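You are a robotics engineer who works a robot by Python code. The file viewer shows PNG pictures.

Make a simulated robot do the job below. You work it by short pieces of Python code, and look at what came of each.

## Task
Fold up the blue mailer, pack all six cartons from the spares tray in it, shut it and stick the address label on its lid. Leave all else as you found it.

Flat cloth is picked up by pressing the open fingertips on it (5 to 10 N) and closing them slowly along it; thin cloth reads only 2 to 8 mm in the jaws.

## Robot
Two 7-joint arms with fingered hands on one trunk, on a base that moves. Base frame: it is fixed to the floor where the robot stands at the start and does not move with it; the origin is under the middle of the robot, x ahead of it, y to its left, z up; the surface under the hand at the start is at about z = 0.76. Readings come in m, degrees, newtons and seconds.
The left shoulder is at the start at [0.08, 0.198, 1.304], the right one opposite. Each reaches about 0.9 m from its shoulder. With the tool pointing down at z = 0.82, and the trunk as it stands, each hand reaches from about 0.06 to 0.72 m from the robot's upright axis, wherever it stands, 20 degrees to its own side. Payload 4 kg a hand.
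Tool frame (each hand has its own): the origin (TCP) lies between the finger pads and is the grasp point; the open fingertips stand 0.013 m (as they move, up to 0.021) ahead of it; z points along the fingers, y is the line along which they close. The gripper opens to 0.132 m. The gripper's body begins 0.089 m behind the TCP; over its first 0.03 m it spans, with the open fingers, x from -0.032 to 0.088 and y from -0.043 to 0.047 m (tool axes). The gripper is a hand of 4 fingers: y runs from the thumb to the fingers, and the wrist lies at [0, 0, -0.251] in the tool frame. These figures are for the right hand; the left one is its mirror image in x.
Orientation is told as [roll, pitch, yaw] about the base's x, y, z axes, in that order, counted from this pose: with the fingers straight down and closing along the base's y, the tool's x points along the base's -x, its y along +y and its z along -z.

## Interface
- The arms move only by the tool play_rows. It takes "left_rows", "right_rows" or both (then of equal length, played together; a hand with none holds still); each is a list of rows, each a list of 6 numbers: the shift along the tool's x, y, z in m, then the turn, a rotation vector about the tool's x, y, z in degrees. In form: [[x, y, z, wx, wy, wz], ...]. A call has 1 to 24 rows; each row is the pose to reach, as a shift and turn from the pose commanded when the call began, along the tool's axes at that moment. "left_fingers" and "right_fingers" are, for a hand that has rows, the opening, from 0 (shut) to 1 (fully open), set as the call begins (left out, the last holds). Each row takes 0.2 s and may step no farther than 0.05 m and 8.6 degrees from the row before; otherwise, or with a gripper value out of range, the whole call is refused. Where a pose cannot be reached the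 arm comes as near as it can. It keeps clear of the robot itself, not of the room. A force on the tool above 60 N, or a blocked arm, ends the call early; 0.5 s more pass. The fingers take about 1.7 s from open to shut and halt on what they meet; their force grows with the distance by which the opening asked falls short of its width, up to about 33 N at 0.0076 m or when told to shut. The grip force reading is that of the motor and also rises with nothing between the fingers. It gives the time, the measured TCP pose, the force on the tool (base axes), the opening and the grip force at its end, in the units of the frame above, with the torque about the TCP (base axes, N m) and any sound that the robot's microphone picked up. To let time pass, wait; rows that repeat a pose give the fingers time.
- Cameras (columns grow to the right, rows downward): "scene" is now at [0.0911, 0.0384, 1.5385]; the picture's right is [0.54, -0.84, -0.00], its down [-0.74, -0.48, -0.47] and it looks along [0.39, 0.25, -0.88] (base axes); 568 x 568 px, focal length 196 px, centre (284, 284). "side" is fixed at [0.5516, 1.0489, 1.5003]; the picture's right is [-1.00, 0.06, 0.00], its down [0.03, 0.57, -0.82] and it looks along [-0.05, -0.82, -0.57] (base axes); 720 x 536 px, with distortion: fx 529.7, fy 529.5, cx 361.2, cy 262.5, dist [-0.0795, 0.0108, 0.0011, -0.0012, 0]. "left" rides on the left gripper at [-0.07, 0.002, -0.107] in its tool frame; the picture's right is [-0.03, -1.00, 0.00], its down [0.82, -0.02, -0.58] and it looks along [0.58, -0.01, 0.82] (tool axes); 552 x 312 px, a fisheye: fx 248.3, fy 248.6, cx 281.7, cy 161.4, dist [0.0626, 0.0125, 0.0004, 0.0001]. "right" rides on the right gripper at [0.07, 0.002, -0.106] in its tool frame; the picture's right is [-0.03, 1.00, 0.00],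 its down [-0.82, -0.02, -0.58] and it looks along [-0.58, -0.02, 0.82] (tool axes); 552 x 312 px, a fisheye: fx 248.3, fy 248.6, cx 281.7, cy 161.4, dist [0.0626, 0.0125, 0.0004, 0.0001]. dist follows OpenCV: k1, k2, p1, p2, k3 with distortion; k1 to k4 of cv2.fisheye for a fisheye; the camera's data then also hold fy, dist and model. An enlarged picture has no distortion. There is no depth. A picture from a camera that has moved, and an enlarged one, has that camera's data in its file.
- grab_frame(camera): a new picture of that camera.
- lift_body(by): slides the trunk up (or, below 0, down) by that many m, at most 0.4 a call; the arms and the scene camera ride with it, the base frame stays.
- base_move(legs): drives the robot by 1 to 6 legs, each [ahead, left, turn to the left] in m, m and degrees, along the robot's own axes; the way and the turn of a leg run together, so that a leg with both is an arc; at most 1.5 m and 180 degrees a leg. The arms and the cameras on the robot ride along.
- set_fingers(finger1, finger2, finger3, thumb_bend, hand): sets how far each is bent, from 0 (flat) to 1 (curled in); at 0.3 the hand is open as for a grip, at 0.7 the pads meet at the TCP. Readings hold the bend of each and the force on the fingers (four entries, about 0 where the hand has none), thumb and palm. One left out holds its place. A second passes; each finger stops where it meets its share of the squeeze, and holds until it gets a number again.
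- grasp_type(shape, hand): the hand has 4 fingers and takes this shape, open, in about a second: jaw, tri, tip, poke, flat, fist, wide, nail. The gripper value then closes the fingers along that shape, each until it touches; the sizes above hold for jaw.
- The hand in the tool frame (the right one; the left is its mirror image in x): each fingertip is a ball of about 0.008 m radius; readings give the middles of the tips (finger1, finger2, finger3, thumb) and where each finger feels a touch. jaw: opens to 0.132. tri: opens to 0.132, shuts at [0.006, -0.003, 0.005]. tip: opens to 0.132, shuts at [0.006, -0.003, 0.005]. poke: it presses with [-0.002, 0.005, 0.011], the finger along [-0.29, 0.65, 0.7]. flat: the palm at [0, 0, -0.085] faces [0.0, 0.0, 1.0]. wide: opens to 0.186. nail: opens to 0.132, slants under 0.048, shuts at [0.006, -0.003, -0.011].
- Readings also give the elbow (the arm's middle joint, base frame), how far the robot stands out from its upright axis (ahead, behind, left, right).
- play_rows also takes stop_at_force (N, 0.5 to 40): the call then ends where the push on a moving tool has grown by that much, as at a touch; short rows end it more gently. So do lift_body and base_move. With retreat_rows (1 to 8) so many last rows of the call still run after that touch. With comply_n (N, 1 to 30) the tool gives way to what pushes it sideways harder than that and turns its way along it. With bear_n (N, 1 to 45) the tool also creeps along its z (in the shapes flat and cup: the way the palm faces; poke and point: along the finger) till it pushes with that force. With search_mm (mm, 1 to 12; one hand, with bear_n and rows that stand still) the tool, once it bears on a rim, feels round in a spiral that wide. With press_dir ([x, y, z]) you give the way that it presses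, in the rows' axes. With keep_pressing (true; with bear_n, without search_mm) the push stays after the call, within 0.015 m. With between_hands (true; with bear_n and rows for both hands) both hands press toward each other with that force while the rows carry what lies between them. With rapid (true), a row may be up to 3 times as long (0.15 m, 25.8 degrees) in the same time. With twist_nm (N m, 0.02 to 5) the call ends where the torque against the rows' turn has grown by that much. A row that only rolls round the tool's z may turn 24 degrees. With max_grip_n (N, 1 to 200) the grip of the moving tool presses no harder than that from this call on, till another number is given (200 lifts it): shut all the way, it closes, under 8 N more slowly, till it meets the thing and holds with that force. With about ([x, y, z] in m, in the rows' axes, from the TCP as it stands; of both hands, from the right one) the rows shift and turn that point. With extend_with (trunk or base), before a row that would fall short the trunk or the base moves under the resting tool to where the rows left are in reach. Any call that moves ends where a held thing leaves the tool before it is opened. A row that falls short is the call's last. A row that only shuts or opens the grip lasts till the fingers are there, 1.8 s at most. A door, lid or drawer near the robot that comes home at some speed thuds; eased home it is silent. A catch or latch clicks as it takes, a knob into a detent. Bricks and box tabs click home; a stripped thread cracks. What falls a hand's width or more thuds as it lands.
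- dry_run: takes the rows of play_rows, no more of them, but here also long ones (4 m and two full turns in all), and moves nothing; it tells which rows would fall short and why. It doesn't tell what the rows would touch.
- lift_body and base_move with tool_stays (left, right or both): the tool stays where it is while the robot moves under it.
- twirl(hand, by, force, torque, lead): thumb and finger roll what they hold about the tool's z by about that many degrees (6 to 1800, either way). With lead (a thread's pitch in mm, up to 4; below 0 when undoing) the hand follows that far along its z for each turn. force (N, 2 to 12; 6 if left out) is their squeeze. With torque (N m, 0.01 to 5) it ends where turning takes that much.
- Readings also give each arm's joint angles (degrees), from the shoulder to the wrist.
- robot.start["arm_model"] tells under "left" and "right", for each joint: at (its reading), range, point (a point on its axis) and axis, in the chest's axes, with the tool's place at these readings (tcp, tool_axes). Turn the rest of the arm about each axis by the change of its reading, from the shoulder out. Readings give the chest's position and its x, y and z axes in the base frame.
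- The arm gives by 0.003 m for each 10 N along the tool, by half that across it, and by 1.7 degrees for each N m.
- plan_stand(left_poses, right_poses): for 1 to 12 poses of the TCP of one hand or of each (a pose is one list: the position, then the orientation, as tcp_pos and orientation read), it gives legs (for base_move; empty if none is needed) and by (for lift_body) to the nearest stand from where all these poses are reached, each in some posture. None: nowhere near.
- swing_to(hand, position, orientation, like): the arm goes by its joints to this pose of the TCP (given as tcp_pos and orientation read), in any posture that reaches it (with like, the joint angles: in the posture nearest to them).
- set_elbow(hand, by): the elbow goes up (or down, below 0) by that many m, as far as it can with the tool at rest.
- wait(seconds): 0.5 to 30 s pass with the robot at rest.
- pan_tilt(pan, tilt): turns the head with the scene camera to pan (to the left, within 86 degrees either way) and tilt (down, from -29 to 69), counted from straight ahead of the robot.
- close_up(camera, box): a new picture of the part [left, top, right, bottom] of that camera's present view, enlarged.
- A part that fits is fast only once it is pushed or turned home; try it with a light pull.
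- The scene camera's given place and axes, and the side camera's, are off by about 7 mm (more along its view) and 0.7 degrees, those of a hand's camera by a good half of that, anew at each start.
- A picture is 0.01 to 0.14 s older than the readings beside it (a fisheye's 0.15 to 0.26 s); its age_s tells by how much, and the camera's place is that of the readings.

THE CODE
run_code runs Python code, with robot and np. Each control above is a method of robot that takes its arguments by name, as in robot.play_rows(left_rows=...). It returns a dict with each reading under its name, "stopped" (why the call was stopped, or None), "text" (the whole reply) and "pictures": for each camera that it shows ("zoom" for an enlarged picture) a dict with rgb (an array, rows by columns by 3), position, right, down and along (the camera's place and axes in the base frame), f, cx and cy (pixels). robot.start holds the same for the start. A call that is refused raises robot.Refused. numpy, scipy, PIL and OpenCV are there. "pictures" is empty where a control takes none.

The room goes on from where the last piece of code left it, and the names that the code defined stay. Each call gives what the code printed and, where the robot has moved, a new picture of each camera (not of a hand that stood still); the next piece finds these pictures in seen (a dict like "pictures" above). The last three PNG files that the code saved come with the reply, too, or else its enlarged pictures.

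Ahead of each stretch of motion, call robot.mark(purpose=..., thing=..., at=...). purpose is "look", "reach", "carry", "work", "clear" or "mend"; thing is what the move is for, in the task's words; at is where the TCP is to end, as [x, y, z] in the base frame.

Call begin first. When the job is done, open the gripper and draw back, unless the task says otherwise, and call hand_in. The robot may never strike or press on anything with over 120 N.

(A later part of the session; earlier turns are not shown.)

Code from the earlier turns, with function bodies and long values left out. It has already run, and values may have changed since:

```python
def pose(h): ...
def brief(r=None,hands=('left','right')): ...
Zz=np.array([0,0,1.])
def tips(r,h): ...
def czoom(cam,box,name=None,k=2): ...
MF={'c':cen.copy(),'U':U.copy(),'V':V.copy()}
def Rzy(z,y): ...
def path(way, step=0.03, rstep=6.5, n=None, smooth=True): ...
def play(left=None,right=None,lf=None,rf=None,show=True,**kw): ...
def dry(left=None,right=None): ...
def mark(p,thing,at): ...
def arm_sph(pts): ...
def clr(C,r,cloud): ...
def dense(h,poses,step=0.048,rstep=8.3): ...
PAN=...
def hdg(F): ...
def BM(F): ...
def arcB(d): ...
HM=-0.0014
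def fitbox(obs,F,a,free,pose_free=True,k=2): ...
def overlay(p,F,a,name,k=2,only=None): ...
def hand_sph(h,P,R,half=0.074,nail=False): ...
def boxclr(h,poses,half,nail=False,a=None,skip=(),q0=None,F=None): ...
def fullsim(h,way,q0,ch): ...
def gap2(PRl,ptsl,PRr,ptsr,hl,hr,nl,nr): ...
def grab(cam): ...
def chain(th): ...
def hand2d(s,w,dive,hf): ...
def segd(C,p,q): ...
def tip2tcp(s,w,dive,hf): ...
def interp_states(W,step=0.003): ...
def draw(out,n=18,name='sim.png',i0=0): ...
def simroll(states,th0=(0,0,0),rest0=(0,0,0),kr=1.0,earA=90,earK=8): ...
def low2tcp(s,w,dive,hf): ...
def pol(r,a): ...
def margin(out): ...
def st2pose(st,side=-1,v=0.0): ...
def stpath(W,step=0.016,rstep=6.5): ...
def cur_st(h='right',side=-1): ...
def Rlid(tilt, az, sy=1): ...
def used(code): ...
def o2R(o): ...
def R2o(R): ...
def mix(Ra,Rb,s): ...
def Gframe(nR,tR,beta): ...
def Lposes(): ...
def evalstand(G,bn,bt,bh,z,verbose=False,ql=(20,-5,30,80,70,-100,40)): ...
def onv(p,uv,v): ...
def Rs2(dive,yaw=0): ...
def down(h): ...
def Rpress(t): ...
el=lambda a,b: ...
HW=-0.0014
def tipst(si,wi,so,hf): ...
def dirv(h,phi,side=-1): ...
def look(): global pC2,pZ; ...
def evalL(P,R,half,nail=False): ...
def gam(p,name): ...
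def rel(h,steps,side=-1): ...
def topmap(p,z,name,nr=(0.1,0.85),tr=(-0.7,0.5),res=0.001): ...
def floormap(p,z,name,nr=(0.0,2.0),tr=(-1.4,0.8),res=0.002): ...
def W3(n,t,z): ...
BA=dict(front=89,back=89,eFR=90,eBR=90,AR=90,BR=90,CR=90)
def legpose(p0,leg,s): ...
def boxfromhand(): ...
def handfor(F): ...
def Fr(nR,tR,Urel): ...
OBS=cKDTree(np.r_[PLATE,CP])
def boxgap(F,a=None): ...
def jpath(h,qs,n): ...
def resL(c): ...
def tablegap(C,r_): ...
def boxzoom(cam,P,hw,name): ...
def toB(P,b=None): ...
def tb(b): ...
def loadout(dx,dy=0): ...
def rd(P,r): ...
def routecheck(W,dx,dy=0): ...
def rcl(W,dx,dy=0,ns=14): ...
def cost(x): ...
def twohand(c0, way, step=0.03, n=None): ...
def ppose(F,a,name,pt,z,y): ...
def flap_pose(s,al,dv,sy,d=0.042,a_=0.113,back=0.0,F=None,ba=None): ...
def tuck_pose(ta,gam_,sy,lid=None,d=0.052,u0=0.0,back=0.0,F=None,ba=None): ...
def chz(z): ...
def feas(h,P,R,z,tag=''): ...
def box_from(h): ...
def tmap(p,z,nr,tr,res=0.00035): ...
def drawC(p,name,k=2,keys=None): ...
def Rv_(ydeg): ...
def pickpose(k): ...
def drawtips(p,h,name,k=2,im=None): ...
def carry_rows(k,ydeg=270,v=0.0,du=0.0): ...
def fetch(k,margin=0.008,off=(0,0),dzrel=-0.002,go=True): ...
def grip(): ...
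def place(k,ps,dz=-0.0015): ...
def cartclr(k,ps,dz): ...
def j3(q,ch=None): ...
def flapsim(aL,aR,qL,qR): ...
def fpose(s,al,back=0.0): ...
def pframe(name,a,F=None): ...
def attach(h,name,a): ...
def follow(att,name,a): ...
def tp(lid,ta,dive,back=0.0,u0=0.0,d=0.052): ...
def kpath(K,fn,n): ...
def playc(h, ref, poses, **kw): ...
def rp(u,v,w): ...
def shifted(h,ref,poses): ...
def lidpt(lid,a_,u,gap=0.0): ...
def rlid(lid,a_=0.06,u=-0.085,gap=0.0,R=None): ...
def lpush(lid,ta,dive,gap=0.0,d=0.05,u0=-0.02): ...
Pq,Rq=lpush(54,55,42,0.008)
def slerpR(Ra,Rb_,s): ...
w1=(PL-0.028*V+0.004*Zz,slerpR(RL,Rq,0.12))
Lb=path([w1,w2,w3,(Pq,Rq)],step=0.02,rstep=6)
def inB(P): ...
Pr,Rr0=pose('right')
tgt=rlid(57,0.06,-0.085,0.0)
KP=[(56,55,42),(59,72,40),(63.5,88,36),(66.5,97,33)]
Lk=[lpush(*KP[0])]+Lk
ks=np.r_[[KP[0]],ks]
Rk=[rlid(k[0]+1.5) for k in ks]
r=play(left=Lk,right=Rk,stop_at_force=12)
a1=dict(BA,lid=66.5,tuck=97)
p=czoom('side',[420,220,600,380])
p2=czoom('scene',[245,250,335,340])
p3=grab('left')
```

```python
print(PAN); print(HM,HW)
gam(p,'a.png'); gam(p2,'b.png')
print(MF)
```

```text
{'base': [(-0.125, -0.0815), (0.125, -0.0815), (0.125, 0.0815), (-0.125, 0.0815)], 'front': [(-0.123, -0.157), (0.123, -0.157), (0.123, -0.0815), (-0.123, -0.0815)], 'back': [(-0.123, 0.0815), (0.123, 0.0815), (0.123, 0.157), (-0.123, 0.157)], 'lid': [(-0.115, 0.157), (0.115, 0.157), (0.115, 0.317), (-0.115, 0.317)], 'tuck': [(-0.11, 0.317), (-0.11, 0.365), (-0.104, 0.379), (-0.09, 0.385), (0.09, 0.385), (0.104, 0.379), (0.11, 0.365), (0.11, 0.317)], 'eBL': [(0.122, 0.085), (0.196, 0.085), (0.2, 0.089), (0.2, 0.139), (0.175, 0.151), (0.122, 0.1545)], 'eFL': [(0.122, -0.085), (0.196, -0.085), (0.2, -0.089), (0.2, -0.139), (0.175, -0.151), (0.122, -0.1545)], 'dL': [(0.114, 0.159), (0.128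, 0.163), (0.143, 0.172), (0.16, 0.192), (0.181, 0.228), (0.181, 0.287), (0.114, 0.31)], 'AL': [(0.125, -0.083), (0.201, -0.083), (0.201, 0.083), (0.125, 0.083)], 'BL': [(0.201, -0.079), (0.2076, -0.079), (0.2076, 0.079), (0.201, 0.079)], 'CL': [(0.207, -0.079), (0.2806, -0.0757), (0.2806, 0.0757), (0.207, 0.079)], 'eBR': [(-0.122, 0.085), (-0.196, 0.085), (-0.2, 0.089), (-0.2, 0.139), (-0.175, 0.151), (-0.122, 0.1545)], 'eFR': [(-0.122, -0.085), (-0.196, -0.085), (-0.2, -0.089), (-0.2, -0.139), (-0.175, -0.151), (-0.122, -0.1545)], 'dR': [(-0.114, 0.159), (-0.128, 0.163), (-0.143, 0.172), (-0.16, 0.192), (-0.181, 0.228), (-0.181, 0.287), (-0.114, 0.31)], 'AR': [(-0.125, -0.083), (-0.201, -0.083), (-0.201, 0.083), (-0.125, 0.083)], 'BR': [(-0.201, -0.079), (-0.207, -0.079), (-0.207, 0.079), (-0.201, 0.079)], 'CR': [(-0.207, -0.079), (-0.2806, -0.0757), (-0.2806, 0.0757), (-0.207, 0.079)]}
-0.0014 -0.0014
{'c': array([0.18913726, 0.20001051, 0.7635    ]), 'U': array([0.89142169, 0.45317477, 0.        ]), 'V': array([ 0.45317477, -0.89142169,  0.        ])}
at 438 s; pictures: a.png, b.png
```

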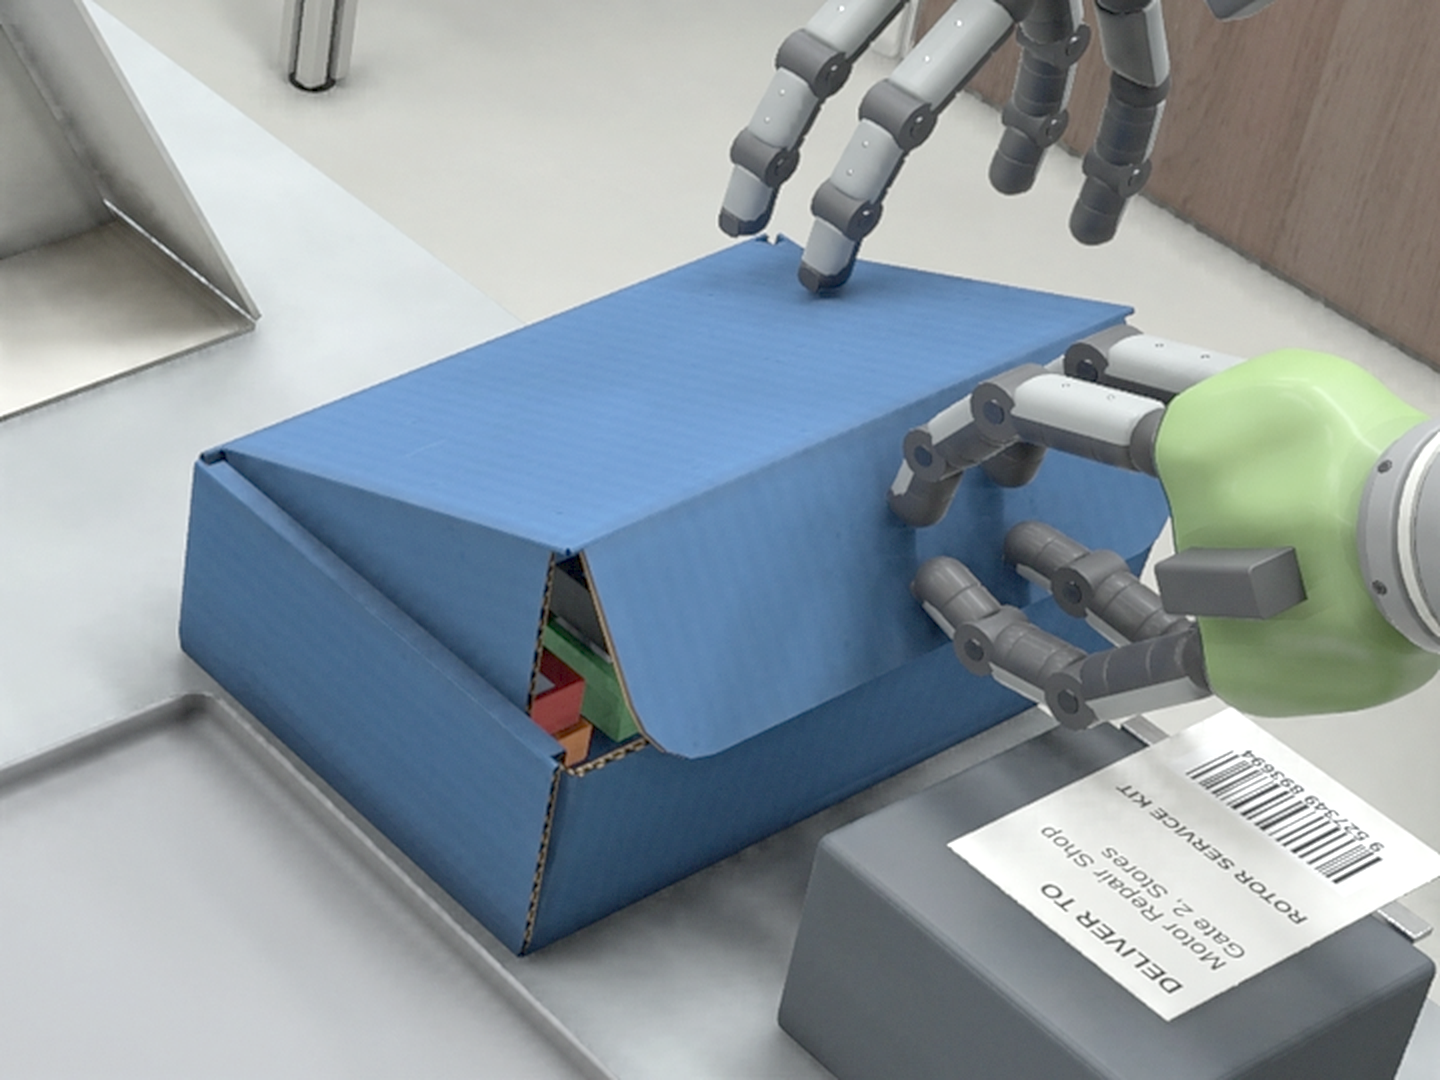

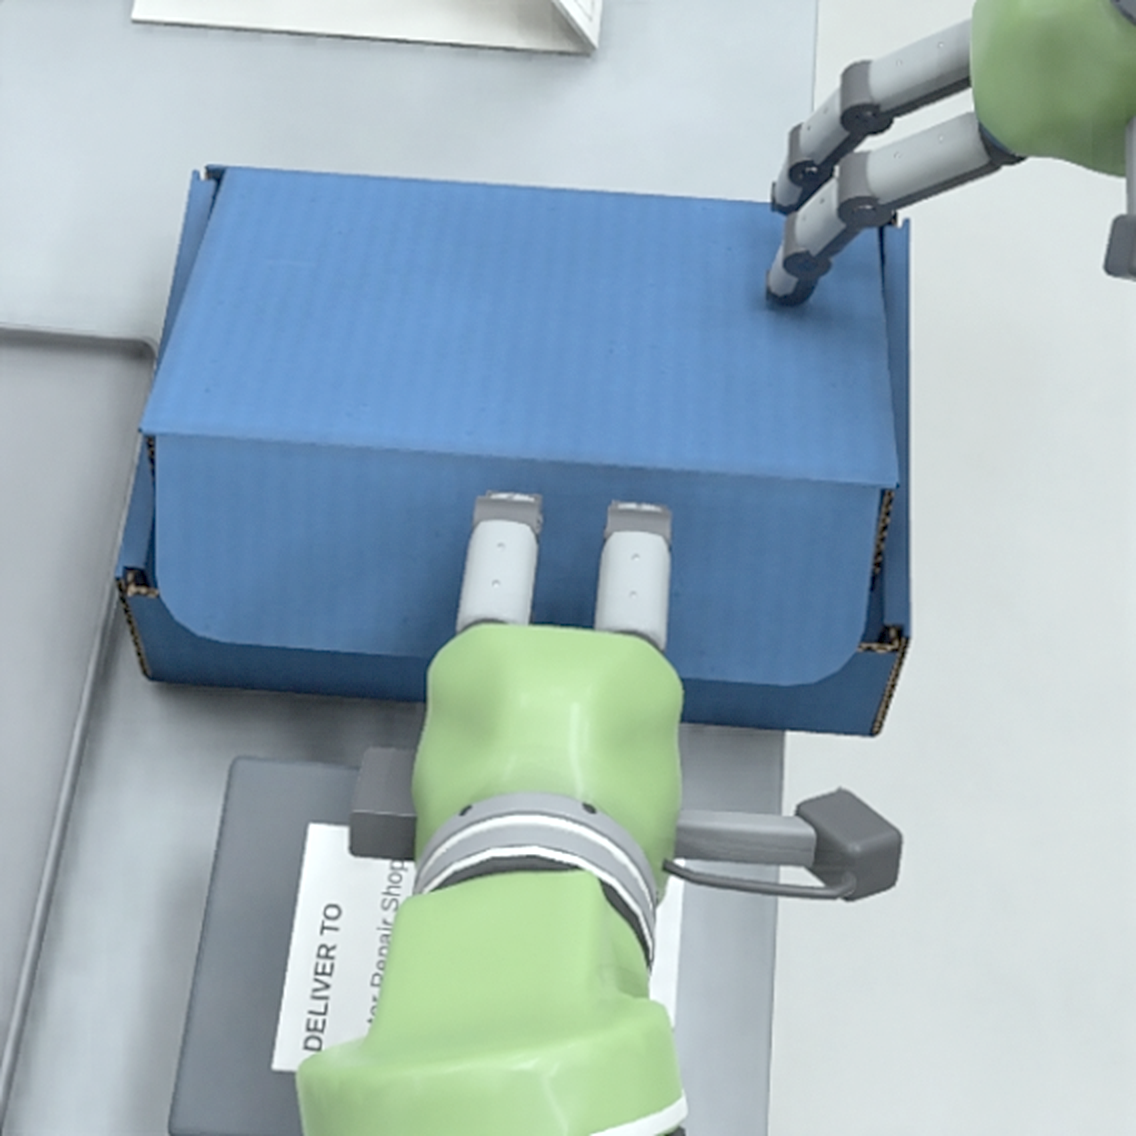

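```python
obs=[(p,(523,955),'AL',(0.125,-0.083),-0.0028),(p,(183,650),'AL',(0.125,0.083),-0.0028),
(p,(568,551),'lid',(0.115,0.317),-0.0028),(p,(1133,308),'lid',(-0.115,0.317),-0.0028),(p,(226,448),'lid',(0.115,0.157),-0.0028),
(p2,(141,431),'lid',(0.115,0.317),-0.0028),(p2,(899,485),'lid',(-0.115,0.317),-0.0028),(p2,(228,167),'lid',(0.115,0.157),-0.0028),
(p2,(147,679),'AL',(0.125,-0.083),-0.0028),(p2,(876,735),'AR',(-0.125,-0.083),-0.0028),
(p,(712,755),'tuck',(0.09,0.385),-0.0028),(p2,(222,641),'tuck',(0.09,0.385),-0.0028),(p2,(792,685),'tuck',(-0.09,0.385),-0.0028)]
G,b=fitbox(obs,MF,dict(BA,lid=73,tuck=80),['lid','tuck'])
print(inB(G['c']),hdg(G))
overlay(p,G,b,'a.png',only=['lid','tuck','front','dL'])
def inG(P,G_=None):
    G_=G_ or MF; return np.round((np.atleast_2d(P)-G_['c'])@BM(G_),4)
c,Q=pframe('tuck',b,G); print('tuck tip',inG(c+Q@np.array([0,0.385,-0.0014]),G),'hinge',inG(c+Q@np.array([0,0.317,-0.0014]),G))
c,Q=pframe('front',b,G); print('front top',inG(c+Q@np.array([0,-0.157,-0.0014]),G))
print(inG(tips(r,'right'),G), inG(tips(r,'left'),G))
```

```text
centre(M0) [ 0.3834 -0.3851] hdg 27.8 {'lid': np.float64(73.6), 'tuck': np.float64(74.2)} res mm [2.2 1.3 0.7 0.3 3.  0.6 1.  2.1 1.7 1.4 0.7 0.5 0.6]
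[[-0.0007  0.0077  0.    ]] 27.82808380538535
tuck tip [[-0.     -0.1027  0.0763]] hinge [[ 0.     -0.0621  0.1309]]
front top [[ 0.     -0.0876  0.0738]]
[[-0.0823  0.0279  0.1063]
 [-0.085   0.0645  0.1074]
 [-0.2168  0.0626  0.0798]
 [-0.2172  0.0267  0.0802]] [[-0.0377 -0.0882  0.1194]
 [-0.0009 -0.0868  0.1191]
 [-0.0011 -0.1018  0.0974]
 [-0.0364 -0.1018  0.0976]]
at 438 s; pictures: a.png
```

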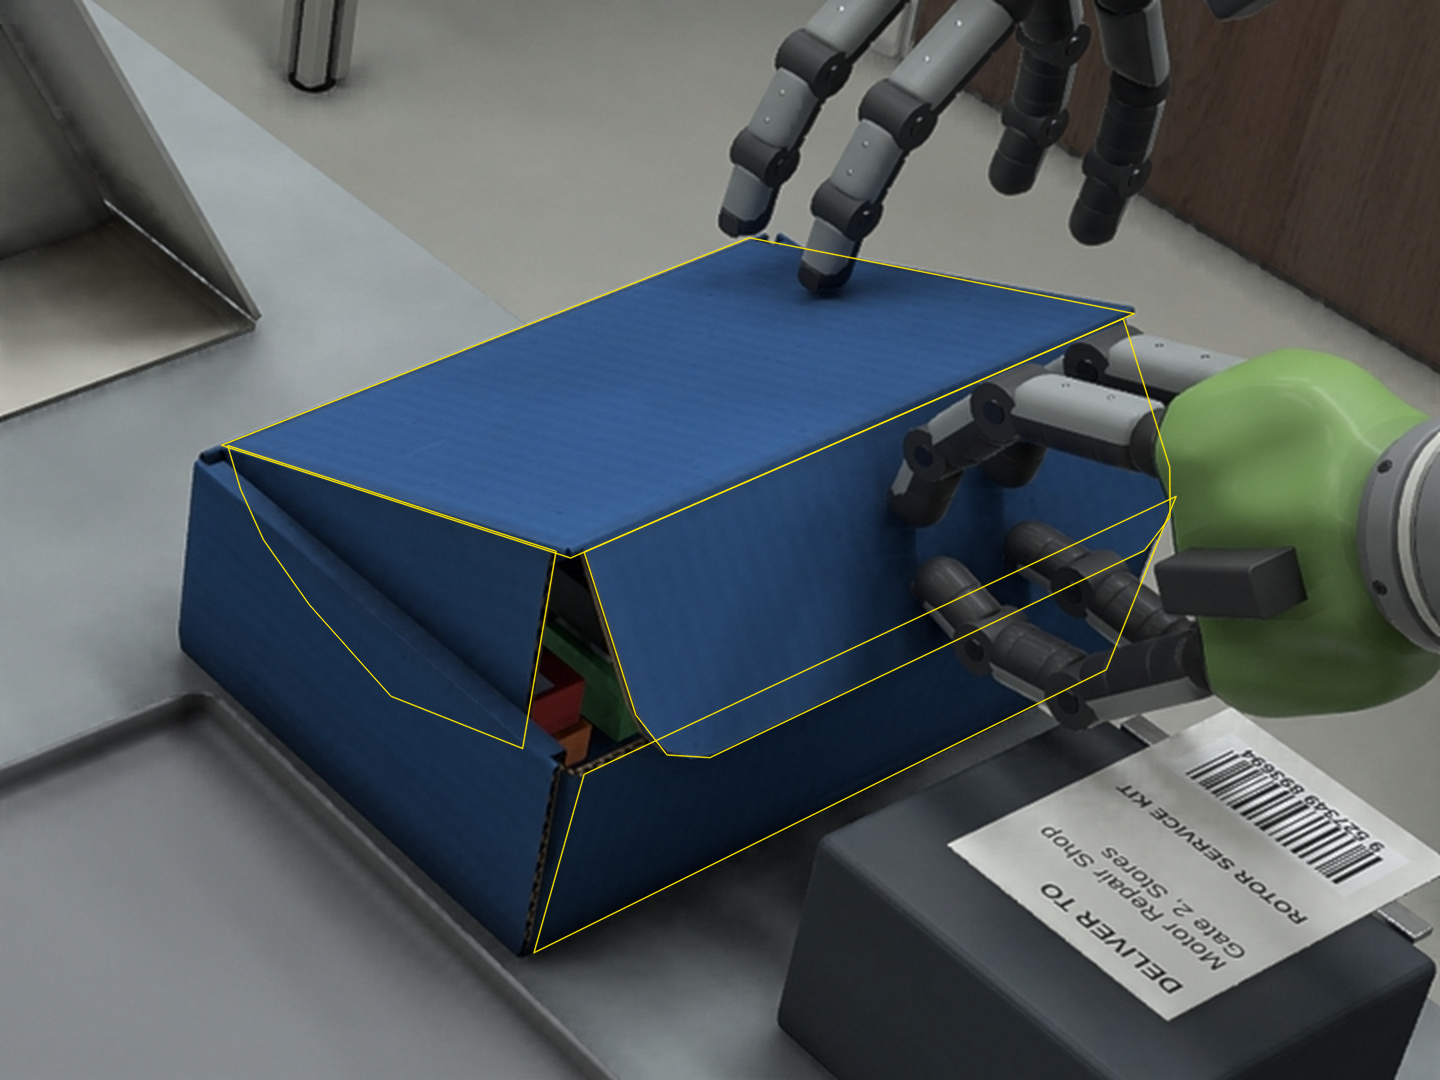

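```python
MF=G; BF=G; BA=dict(BA,lid=73.6,tuck=74.2); V=MF['V'];U=MF['U']
def Bp(u,v,w): return MF['c']+BM(MF)@np.array([u,v,w])
Rd=Rzy(-Zz,U)
print(np.round(Rd,3))
PR,RR=pose('right')
Pstop=Bp(-0.04,0.0885+0.008+0.018+0.001,0.064+0.005)
way=[(PR,RR),(Bp(-0.125,0.085,0.112),slerpR(RR,Rd,0.3)),(Bp(-0.075,0.118,0.105),slerpR(RR,Rd,0.8)),(Bp(-0.045,0.124,0.082),Rd),(Pstop+0.003*V,Rd)]
Rs_=path(way,step=0.025)
print(inG(PR)); print(inG([x[0] for x in Rs_]))
boxclr('right',Rs_,0.0675); dry(right=Rs_)
# card geometry check
p5=grab('side'); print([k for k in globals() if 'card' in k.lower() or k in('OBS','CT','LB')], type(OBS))
print(OBS if len(str(OBS))<1500 else list(OBS)[:10])
```

```text
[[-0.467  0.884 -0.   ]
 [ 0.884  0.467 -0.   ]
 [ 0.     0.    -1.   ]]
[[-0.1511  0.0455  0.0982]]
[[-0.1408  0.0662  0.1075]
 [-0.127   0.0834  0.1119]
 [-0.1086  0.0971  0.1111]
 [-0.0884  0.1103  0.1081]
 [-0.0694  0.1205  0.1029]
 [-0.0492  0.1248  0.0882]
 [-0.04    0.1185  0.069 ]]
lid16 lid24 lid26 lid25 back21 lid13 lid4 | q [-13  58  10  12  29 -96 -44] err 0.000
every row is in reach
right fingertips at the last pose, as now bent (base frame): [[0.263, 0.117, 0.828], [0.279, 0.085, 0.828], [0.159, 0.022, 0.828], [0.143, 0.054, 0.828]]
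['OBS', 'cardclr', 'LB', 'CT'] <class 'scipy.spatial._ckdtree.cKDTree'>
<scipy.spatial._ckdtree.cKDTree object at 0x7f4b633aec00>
at 438 s; pictures: scene, side
```

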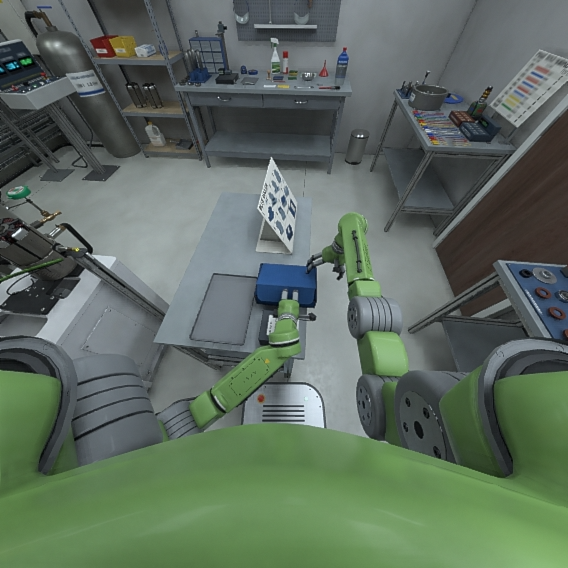

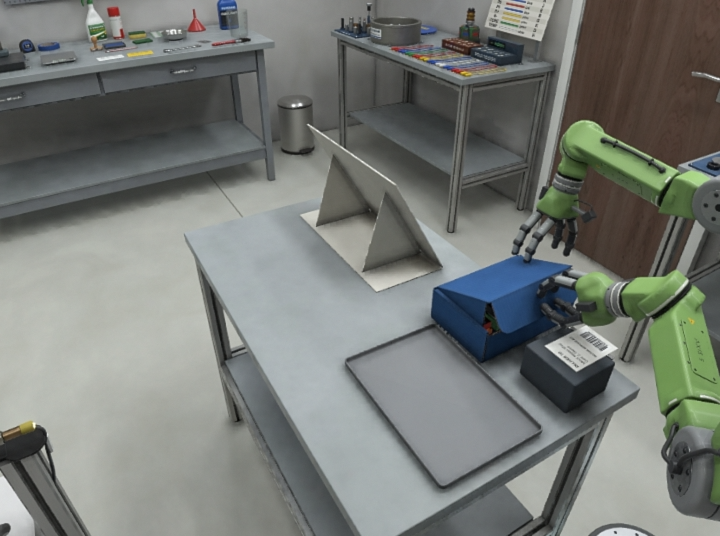

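```python
g=np.radians(7); Rd=Rzy(-np.cos(g)*Zz+np.sin(g)*U,np.cos(g)*U+np.sin(g)*Zz)
Pstop=Bp(-0.045,0.0885+0.008+0.018+0.001,0.058+0.005)
way=[(PR,RR),(Bp(-0.125,0.085,0.108),slerpR(RR,Rd,0.3)),(Bp(-0.080,0.118,0.102),slerpR(RR,Rd,0.8)),(Bp(-0.052,0.124,0.080),Rd),(Pstop+0.002*V,Rd)]
Rs_=path(way,step=0.025)
o=boxclr('right',Rs_,0.0675)
for (P,R),x in zip(Rs_,o):
    C,rr=hand_sph('right',P,R,0.0675); C2,r2=arm_sph(x[2]); print(round(clr(np.r_[C,C2],np.r_[rr,r2],OBS.data),3),end=' ')
print(np.round(OBS.data.min(0),2),np.round(OBS.data.max(0),2))
```

```text
lid14 lid22 lid26 lid27 back16 back10 back3 | q [ -9  51  19  12  36 -96 -48] err 0.000
0.159 0.139 0.118 0.096 0.078 0.067 0.072 [ 0.27 -0.38  0.76] [0.65 0.08 1.03]
at 438 s; pictures: none, as the robot has not moved
```

```python
mark('reach','mailer back wall',Pstop)
r=play(right=Rs_,show=False)
r=play(right=[(Pstop-0.004*V,Rd)],stop_at_force=1.5)
print(inG(tips(r,'right')), inG(tips(r,'left')))
p=czoom('side',[420,220,600,380]); overlay(p,MF,BA,'a.png',only=['lid','tuck','front'])
p2=czoom('scene',[245,250,335,340]); overlay(p2,MF,BA,'b.png',only=['lid','tuck','front'])
```

```text
t 441.1 stopped: stopped in row 1 (right hand): the force on the tool changed by as much as was asked; the commanded pose now lies on the row's line, as far along as the tool got | base [-0.096, 0.6703, -57.6] chest z 1.2878
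  left [0.1309, 0.2719, 0.8758] [56.9, -0.1, -152.9] F [-0.8, 2.0, 1.8] open 0.01 grip 0.1 ff [0.0, 0.0, 2.9, 0.0, 0.0, 0.0] elbow [0.1329, 0.7544, 1.0037] q [-50.8, -41.6, 52.2, 88.0, -24.2, -70.4, 73.9]
  right [0.2066, 0.0708, 0.8265] [6.9, 0.1, -62.3] F [0.4, -0.1, -0.3] open 0.1183 grip 0.1 ff [0.4, 0.0, 0.1, 0.0, 0.4, 0.2] elbow [-0.0209, 0.2808, 1.1519] q [-9.5, 46.5, 24.5, 11.9, 36.4, -97.3, -47.1]
  TEXT: right joints allow a turn about the tool's z of: [220.0, -130.0] | stops so far: 6 | stopped in row 1 (right hand): the force on the tool changed by as much as was asked; the commanded pose now lies on the row's line, as far along as the tool got
[[ 0.025   0.0965  0.0655]
 [ 0.0228  0.1331  0.0666]
 [-0.1109  0.1325  0.0499]
 [-0.1116  0.0966  0.0506]] [[-0.0354 -0.0881  0.1205]
 [ 0.0013 -0.0868  0.1202]
 [ 0.0011 -0.1018  0.0985]
 [-0.0342 -0.1018  0.0987]]
at 441 s; pictures: scene, right, side, a.png, b.png
```

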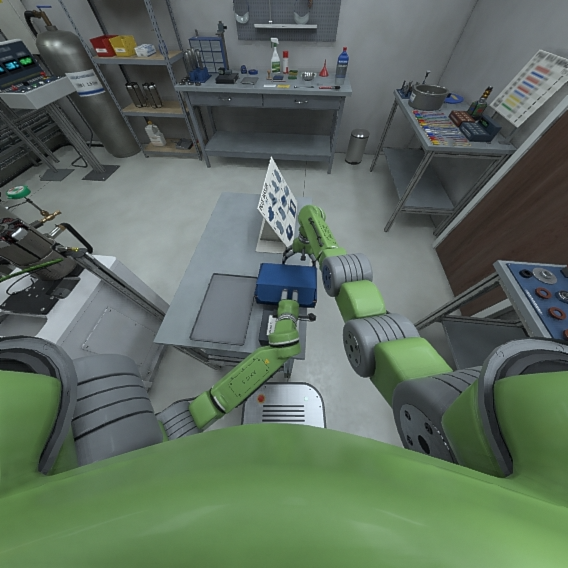

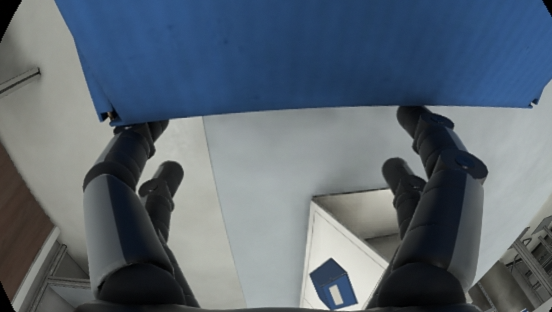

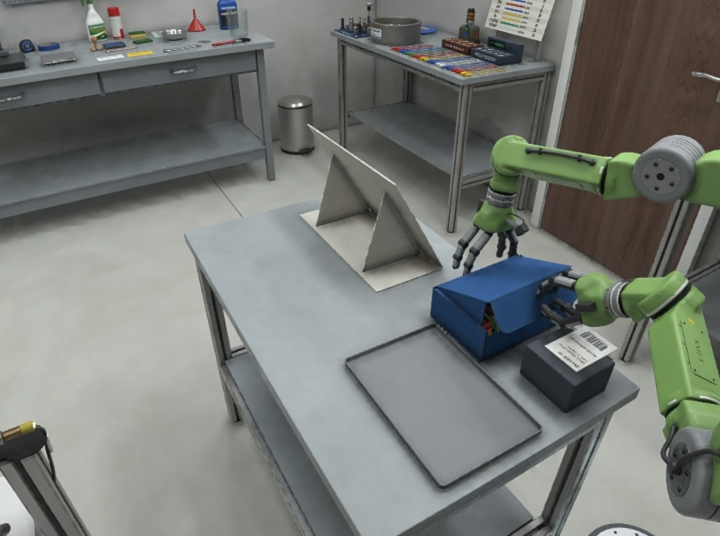

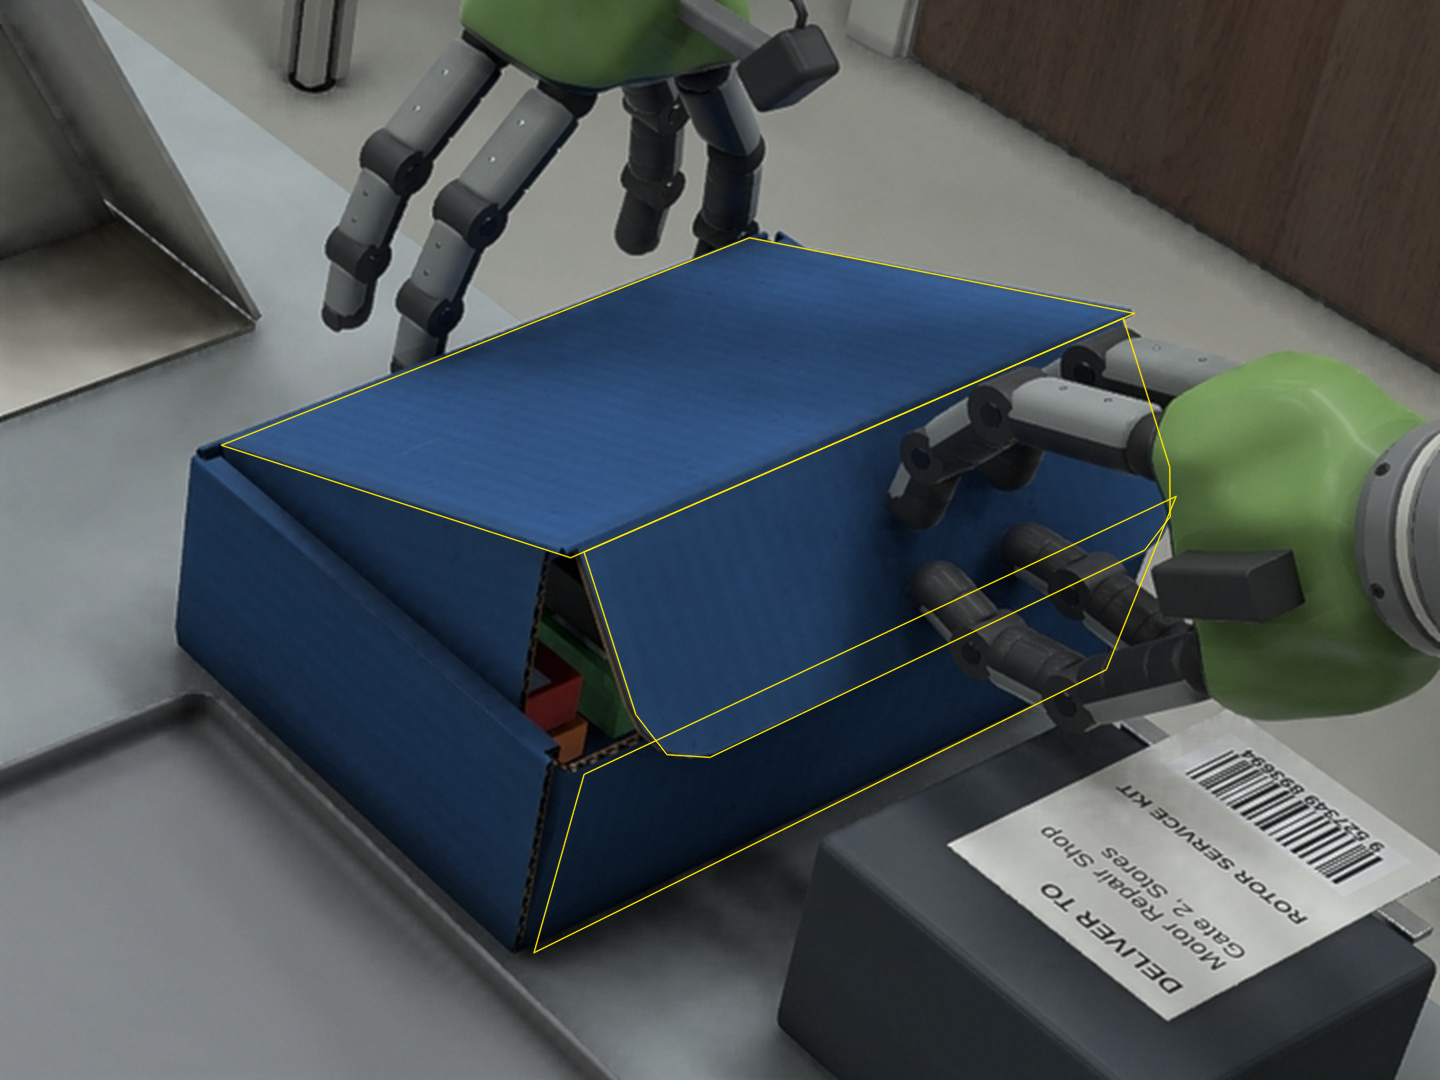

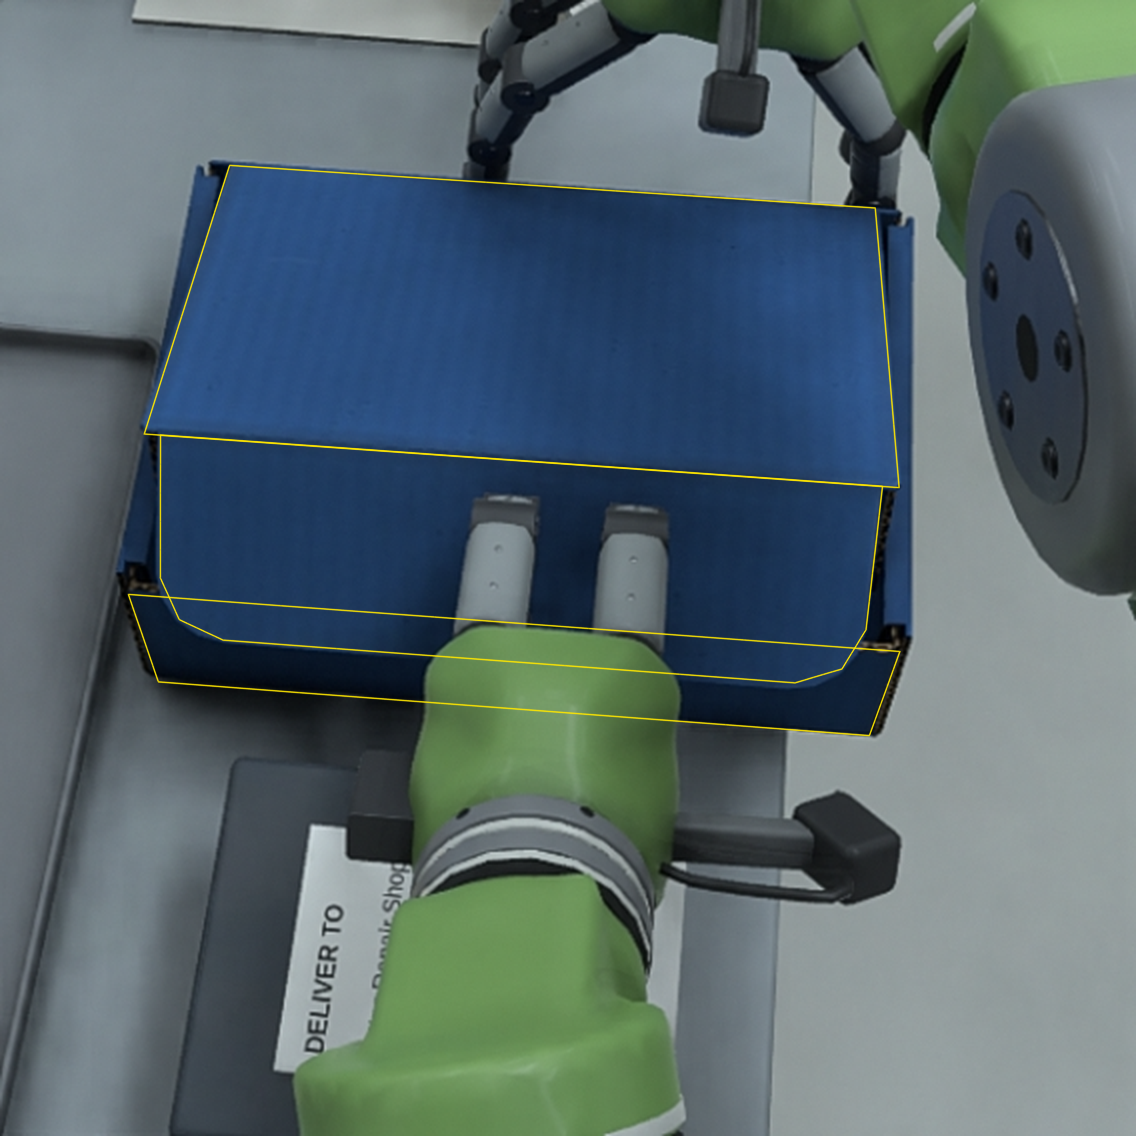

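```python
PL,RL=pose('left')
c0,Q0=pframe('tuck',BA)
def Latt(l,t,ex=0.0):
    c,Q=pframe('tuck',dict(BA,lid=l,tuck=t)); return (c+Q@Q0.T@(PL-c0)+ex*V, Q@Q0.T@RL)
KK=[(73.6,74.2,0),(70.5,82,0.0015),(68.3,90,0.003),(67.5,97,0.004)]
Lk,ks=kpath(KK,Latt,6)
# dispenser and label cloud
nn,tt=np.meshgrid(np.linspace(0.199,0.338,30),np.linspace(0.226,0.343,25))
DC=np.array([W3(a_,b_,0.836) for a_,b_ in zip(nn.ravel(),tt.ravel())])
for k,l in zip(ks,Lk):
    c,Q=pframe('tuck',dict(BA,lid=k[0],tuck=k[1])); print(np.round(k,3), inG(l[0]),'dive %.0f'%np.degrees(np.arcsin(-l[1][2,2])), 'tip',inG(c+Q@np.array([0,0.317+0.068,-0.0028])), 'disp %.3f'%clr(*hand_sph('left',*l,0.013),DC))
boxclr('left',Lk,0.013,a=dict(BA,lid=67.5,tuck=97),skip=('tuck',))
dry(left=Lk)
```

```text
[7.1590e+01 7.8977e+01 1.0000e-03] [[-0.0171 -0.0945  0.1158]] dive 30 tip [[-0.     -0.0991  0.0805]] disp 0.020
[7.0084e+01 8.3293e+01 2.0000e-03] [[-0.0171 -0.0909  0.1179]] dive 28 tip [[ 0.     -0.0946  0.0825]] disp 0.019
[6.8904e+01 8.7217e+01 3.0000e-03] [[-0.0171 -0.0877  0.1193]] dive 25 tip [[-0.     -0.0904  0.0838]] disp 0.018
[6.8178e+01 9.0781e+01 3.0000e-03] [[-0.0171 -0.0849  0.1195]] dive 22 tip [[-0.     -0.0866  0.0841]] disp 0.016
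[6.7706e+01 9.4045e+01 4.0000e-03] [[-0.0171 -0.0826  0.1191]] dive 19 tip [[-0.     -0.083   0.0838]] disp 0.014
[6.75e+01 9.70e+01 4.00e-03] [[-0.0171 -0.0806  0.1182]] dive 16 tip [[-0.     -0.0797  0.0831]] disp 0.012
front21 front22 lid20 lid18 lid16 lid16 | q [-52 -36  41  86 -53 -57  90] err 0.000
every row is in reach
left fingertips at the last pose, as now bent (base frame): [[0.127, 0.24, 0.892], [0.159, 0.256, 0.892], [0.156, 0.263, 0.867], [0.124, 0.246, 0.867]]
at 441 s; pictures: scene, side
```

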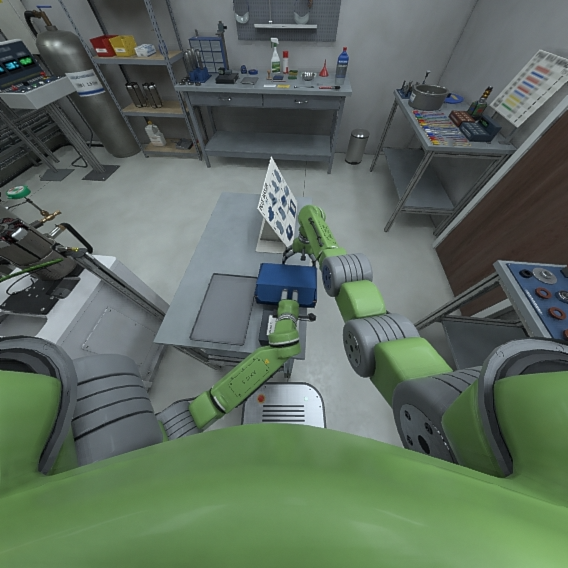

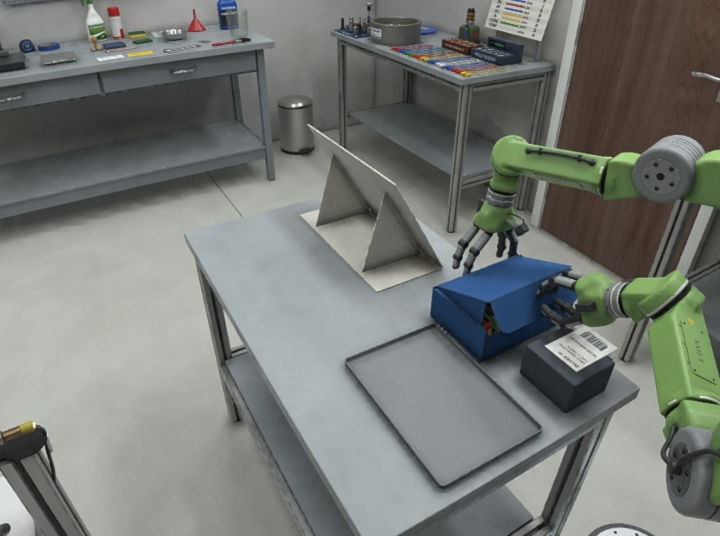

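```python
tl=np.array([0,-0.013,0.005])
Lk[-1]=(Lk[-1][0]+Lk[-1][1]@tl-Lk[-2][1]@tl,Lk[-2][1])
mark('work','mailer tuck flap',Lk[-1][0])
r=play(left=Lk,stop_at_force=10)
a1=dict(BA,lid=67.5,tuck=97)
print(inG(tips(r,'right')), inG(tips(r,'left')))
p=czoom('side',[420,220,600,380]); overlay(p,MF,a1,'a.png',only=['lid','tuck','front'])
p2=czoom('scene',[245,250,335,340]); overlay(p2,MF,a1,'b.png',only=['lid','tuck','front'])
p3=grab('left'); gam(p3,'c.png')
```

```text
t 442.8 stopped: None | base [-0.096, 0.6703, -57.6] chest z 1.2878
  left [0.1394, 0.2547, 0.8807] [70.8, 0.0, -152.8] F [-2.2, 6.2, 2.7] open 0.0097 grip 0.1 ff [1.5, 3.0, 0.4, 0.1, 1.9, 0.1] elbow [0.133, 0.7545, 0.9899] q [-52.2, -37.2, 42.8, 86.2, -47.4, -59.3, 86.6]
  right [0.2068, 0.0707, 0.8266] [7.0, -0.1, -62.4] F [1.4, -3.0, -0.9] open 0.1184 grip 0.0 ff [2.2, 0.0, 0.0, 0.0, 1.5, 0.0] elbow [-0.0209, 0.2808, 1.1519] q [-9.5, 46.8, 24.1, 11.8, 36.4, -97.2, -47.1]
  TEXT: left joints allow a turn about the tool's z of: [280.0, -90.0] | stops so far: 6
[[ 0.0251  0.0968  0.0657]
 [ 0.0228  0.1334  0.0669]
 [-0.1108  0.1326  0.05  ]
 [-0.1099  0.0957  0.0502]] [[-0.0355 -0.0712  0.1261]
 [ 0.0009 -0.0699  0.1277]
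 [ 0.0006 -0.0792  0.103 ]
 [-0.0347 -0.0792  0.1033]]
at 443 s; pictures: scene, left, side, a.png, b.png, c.png
```

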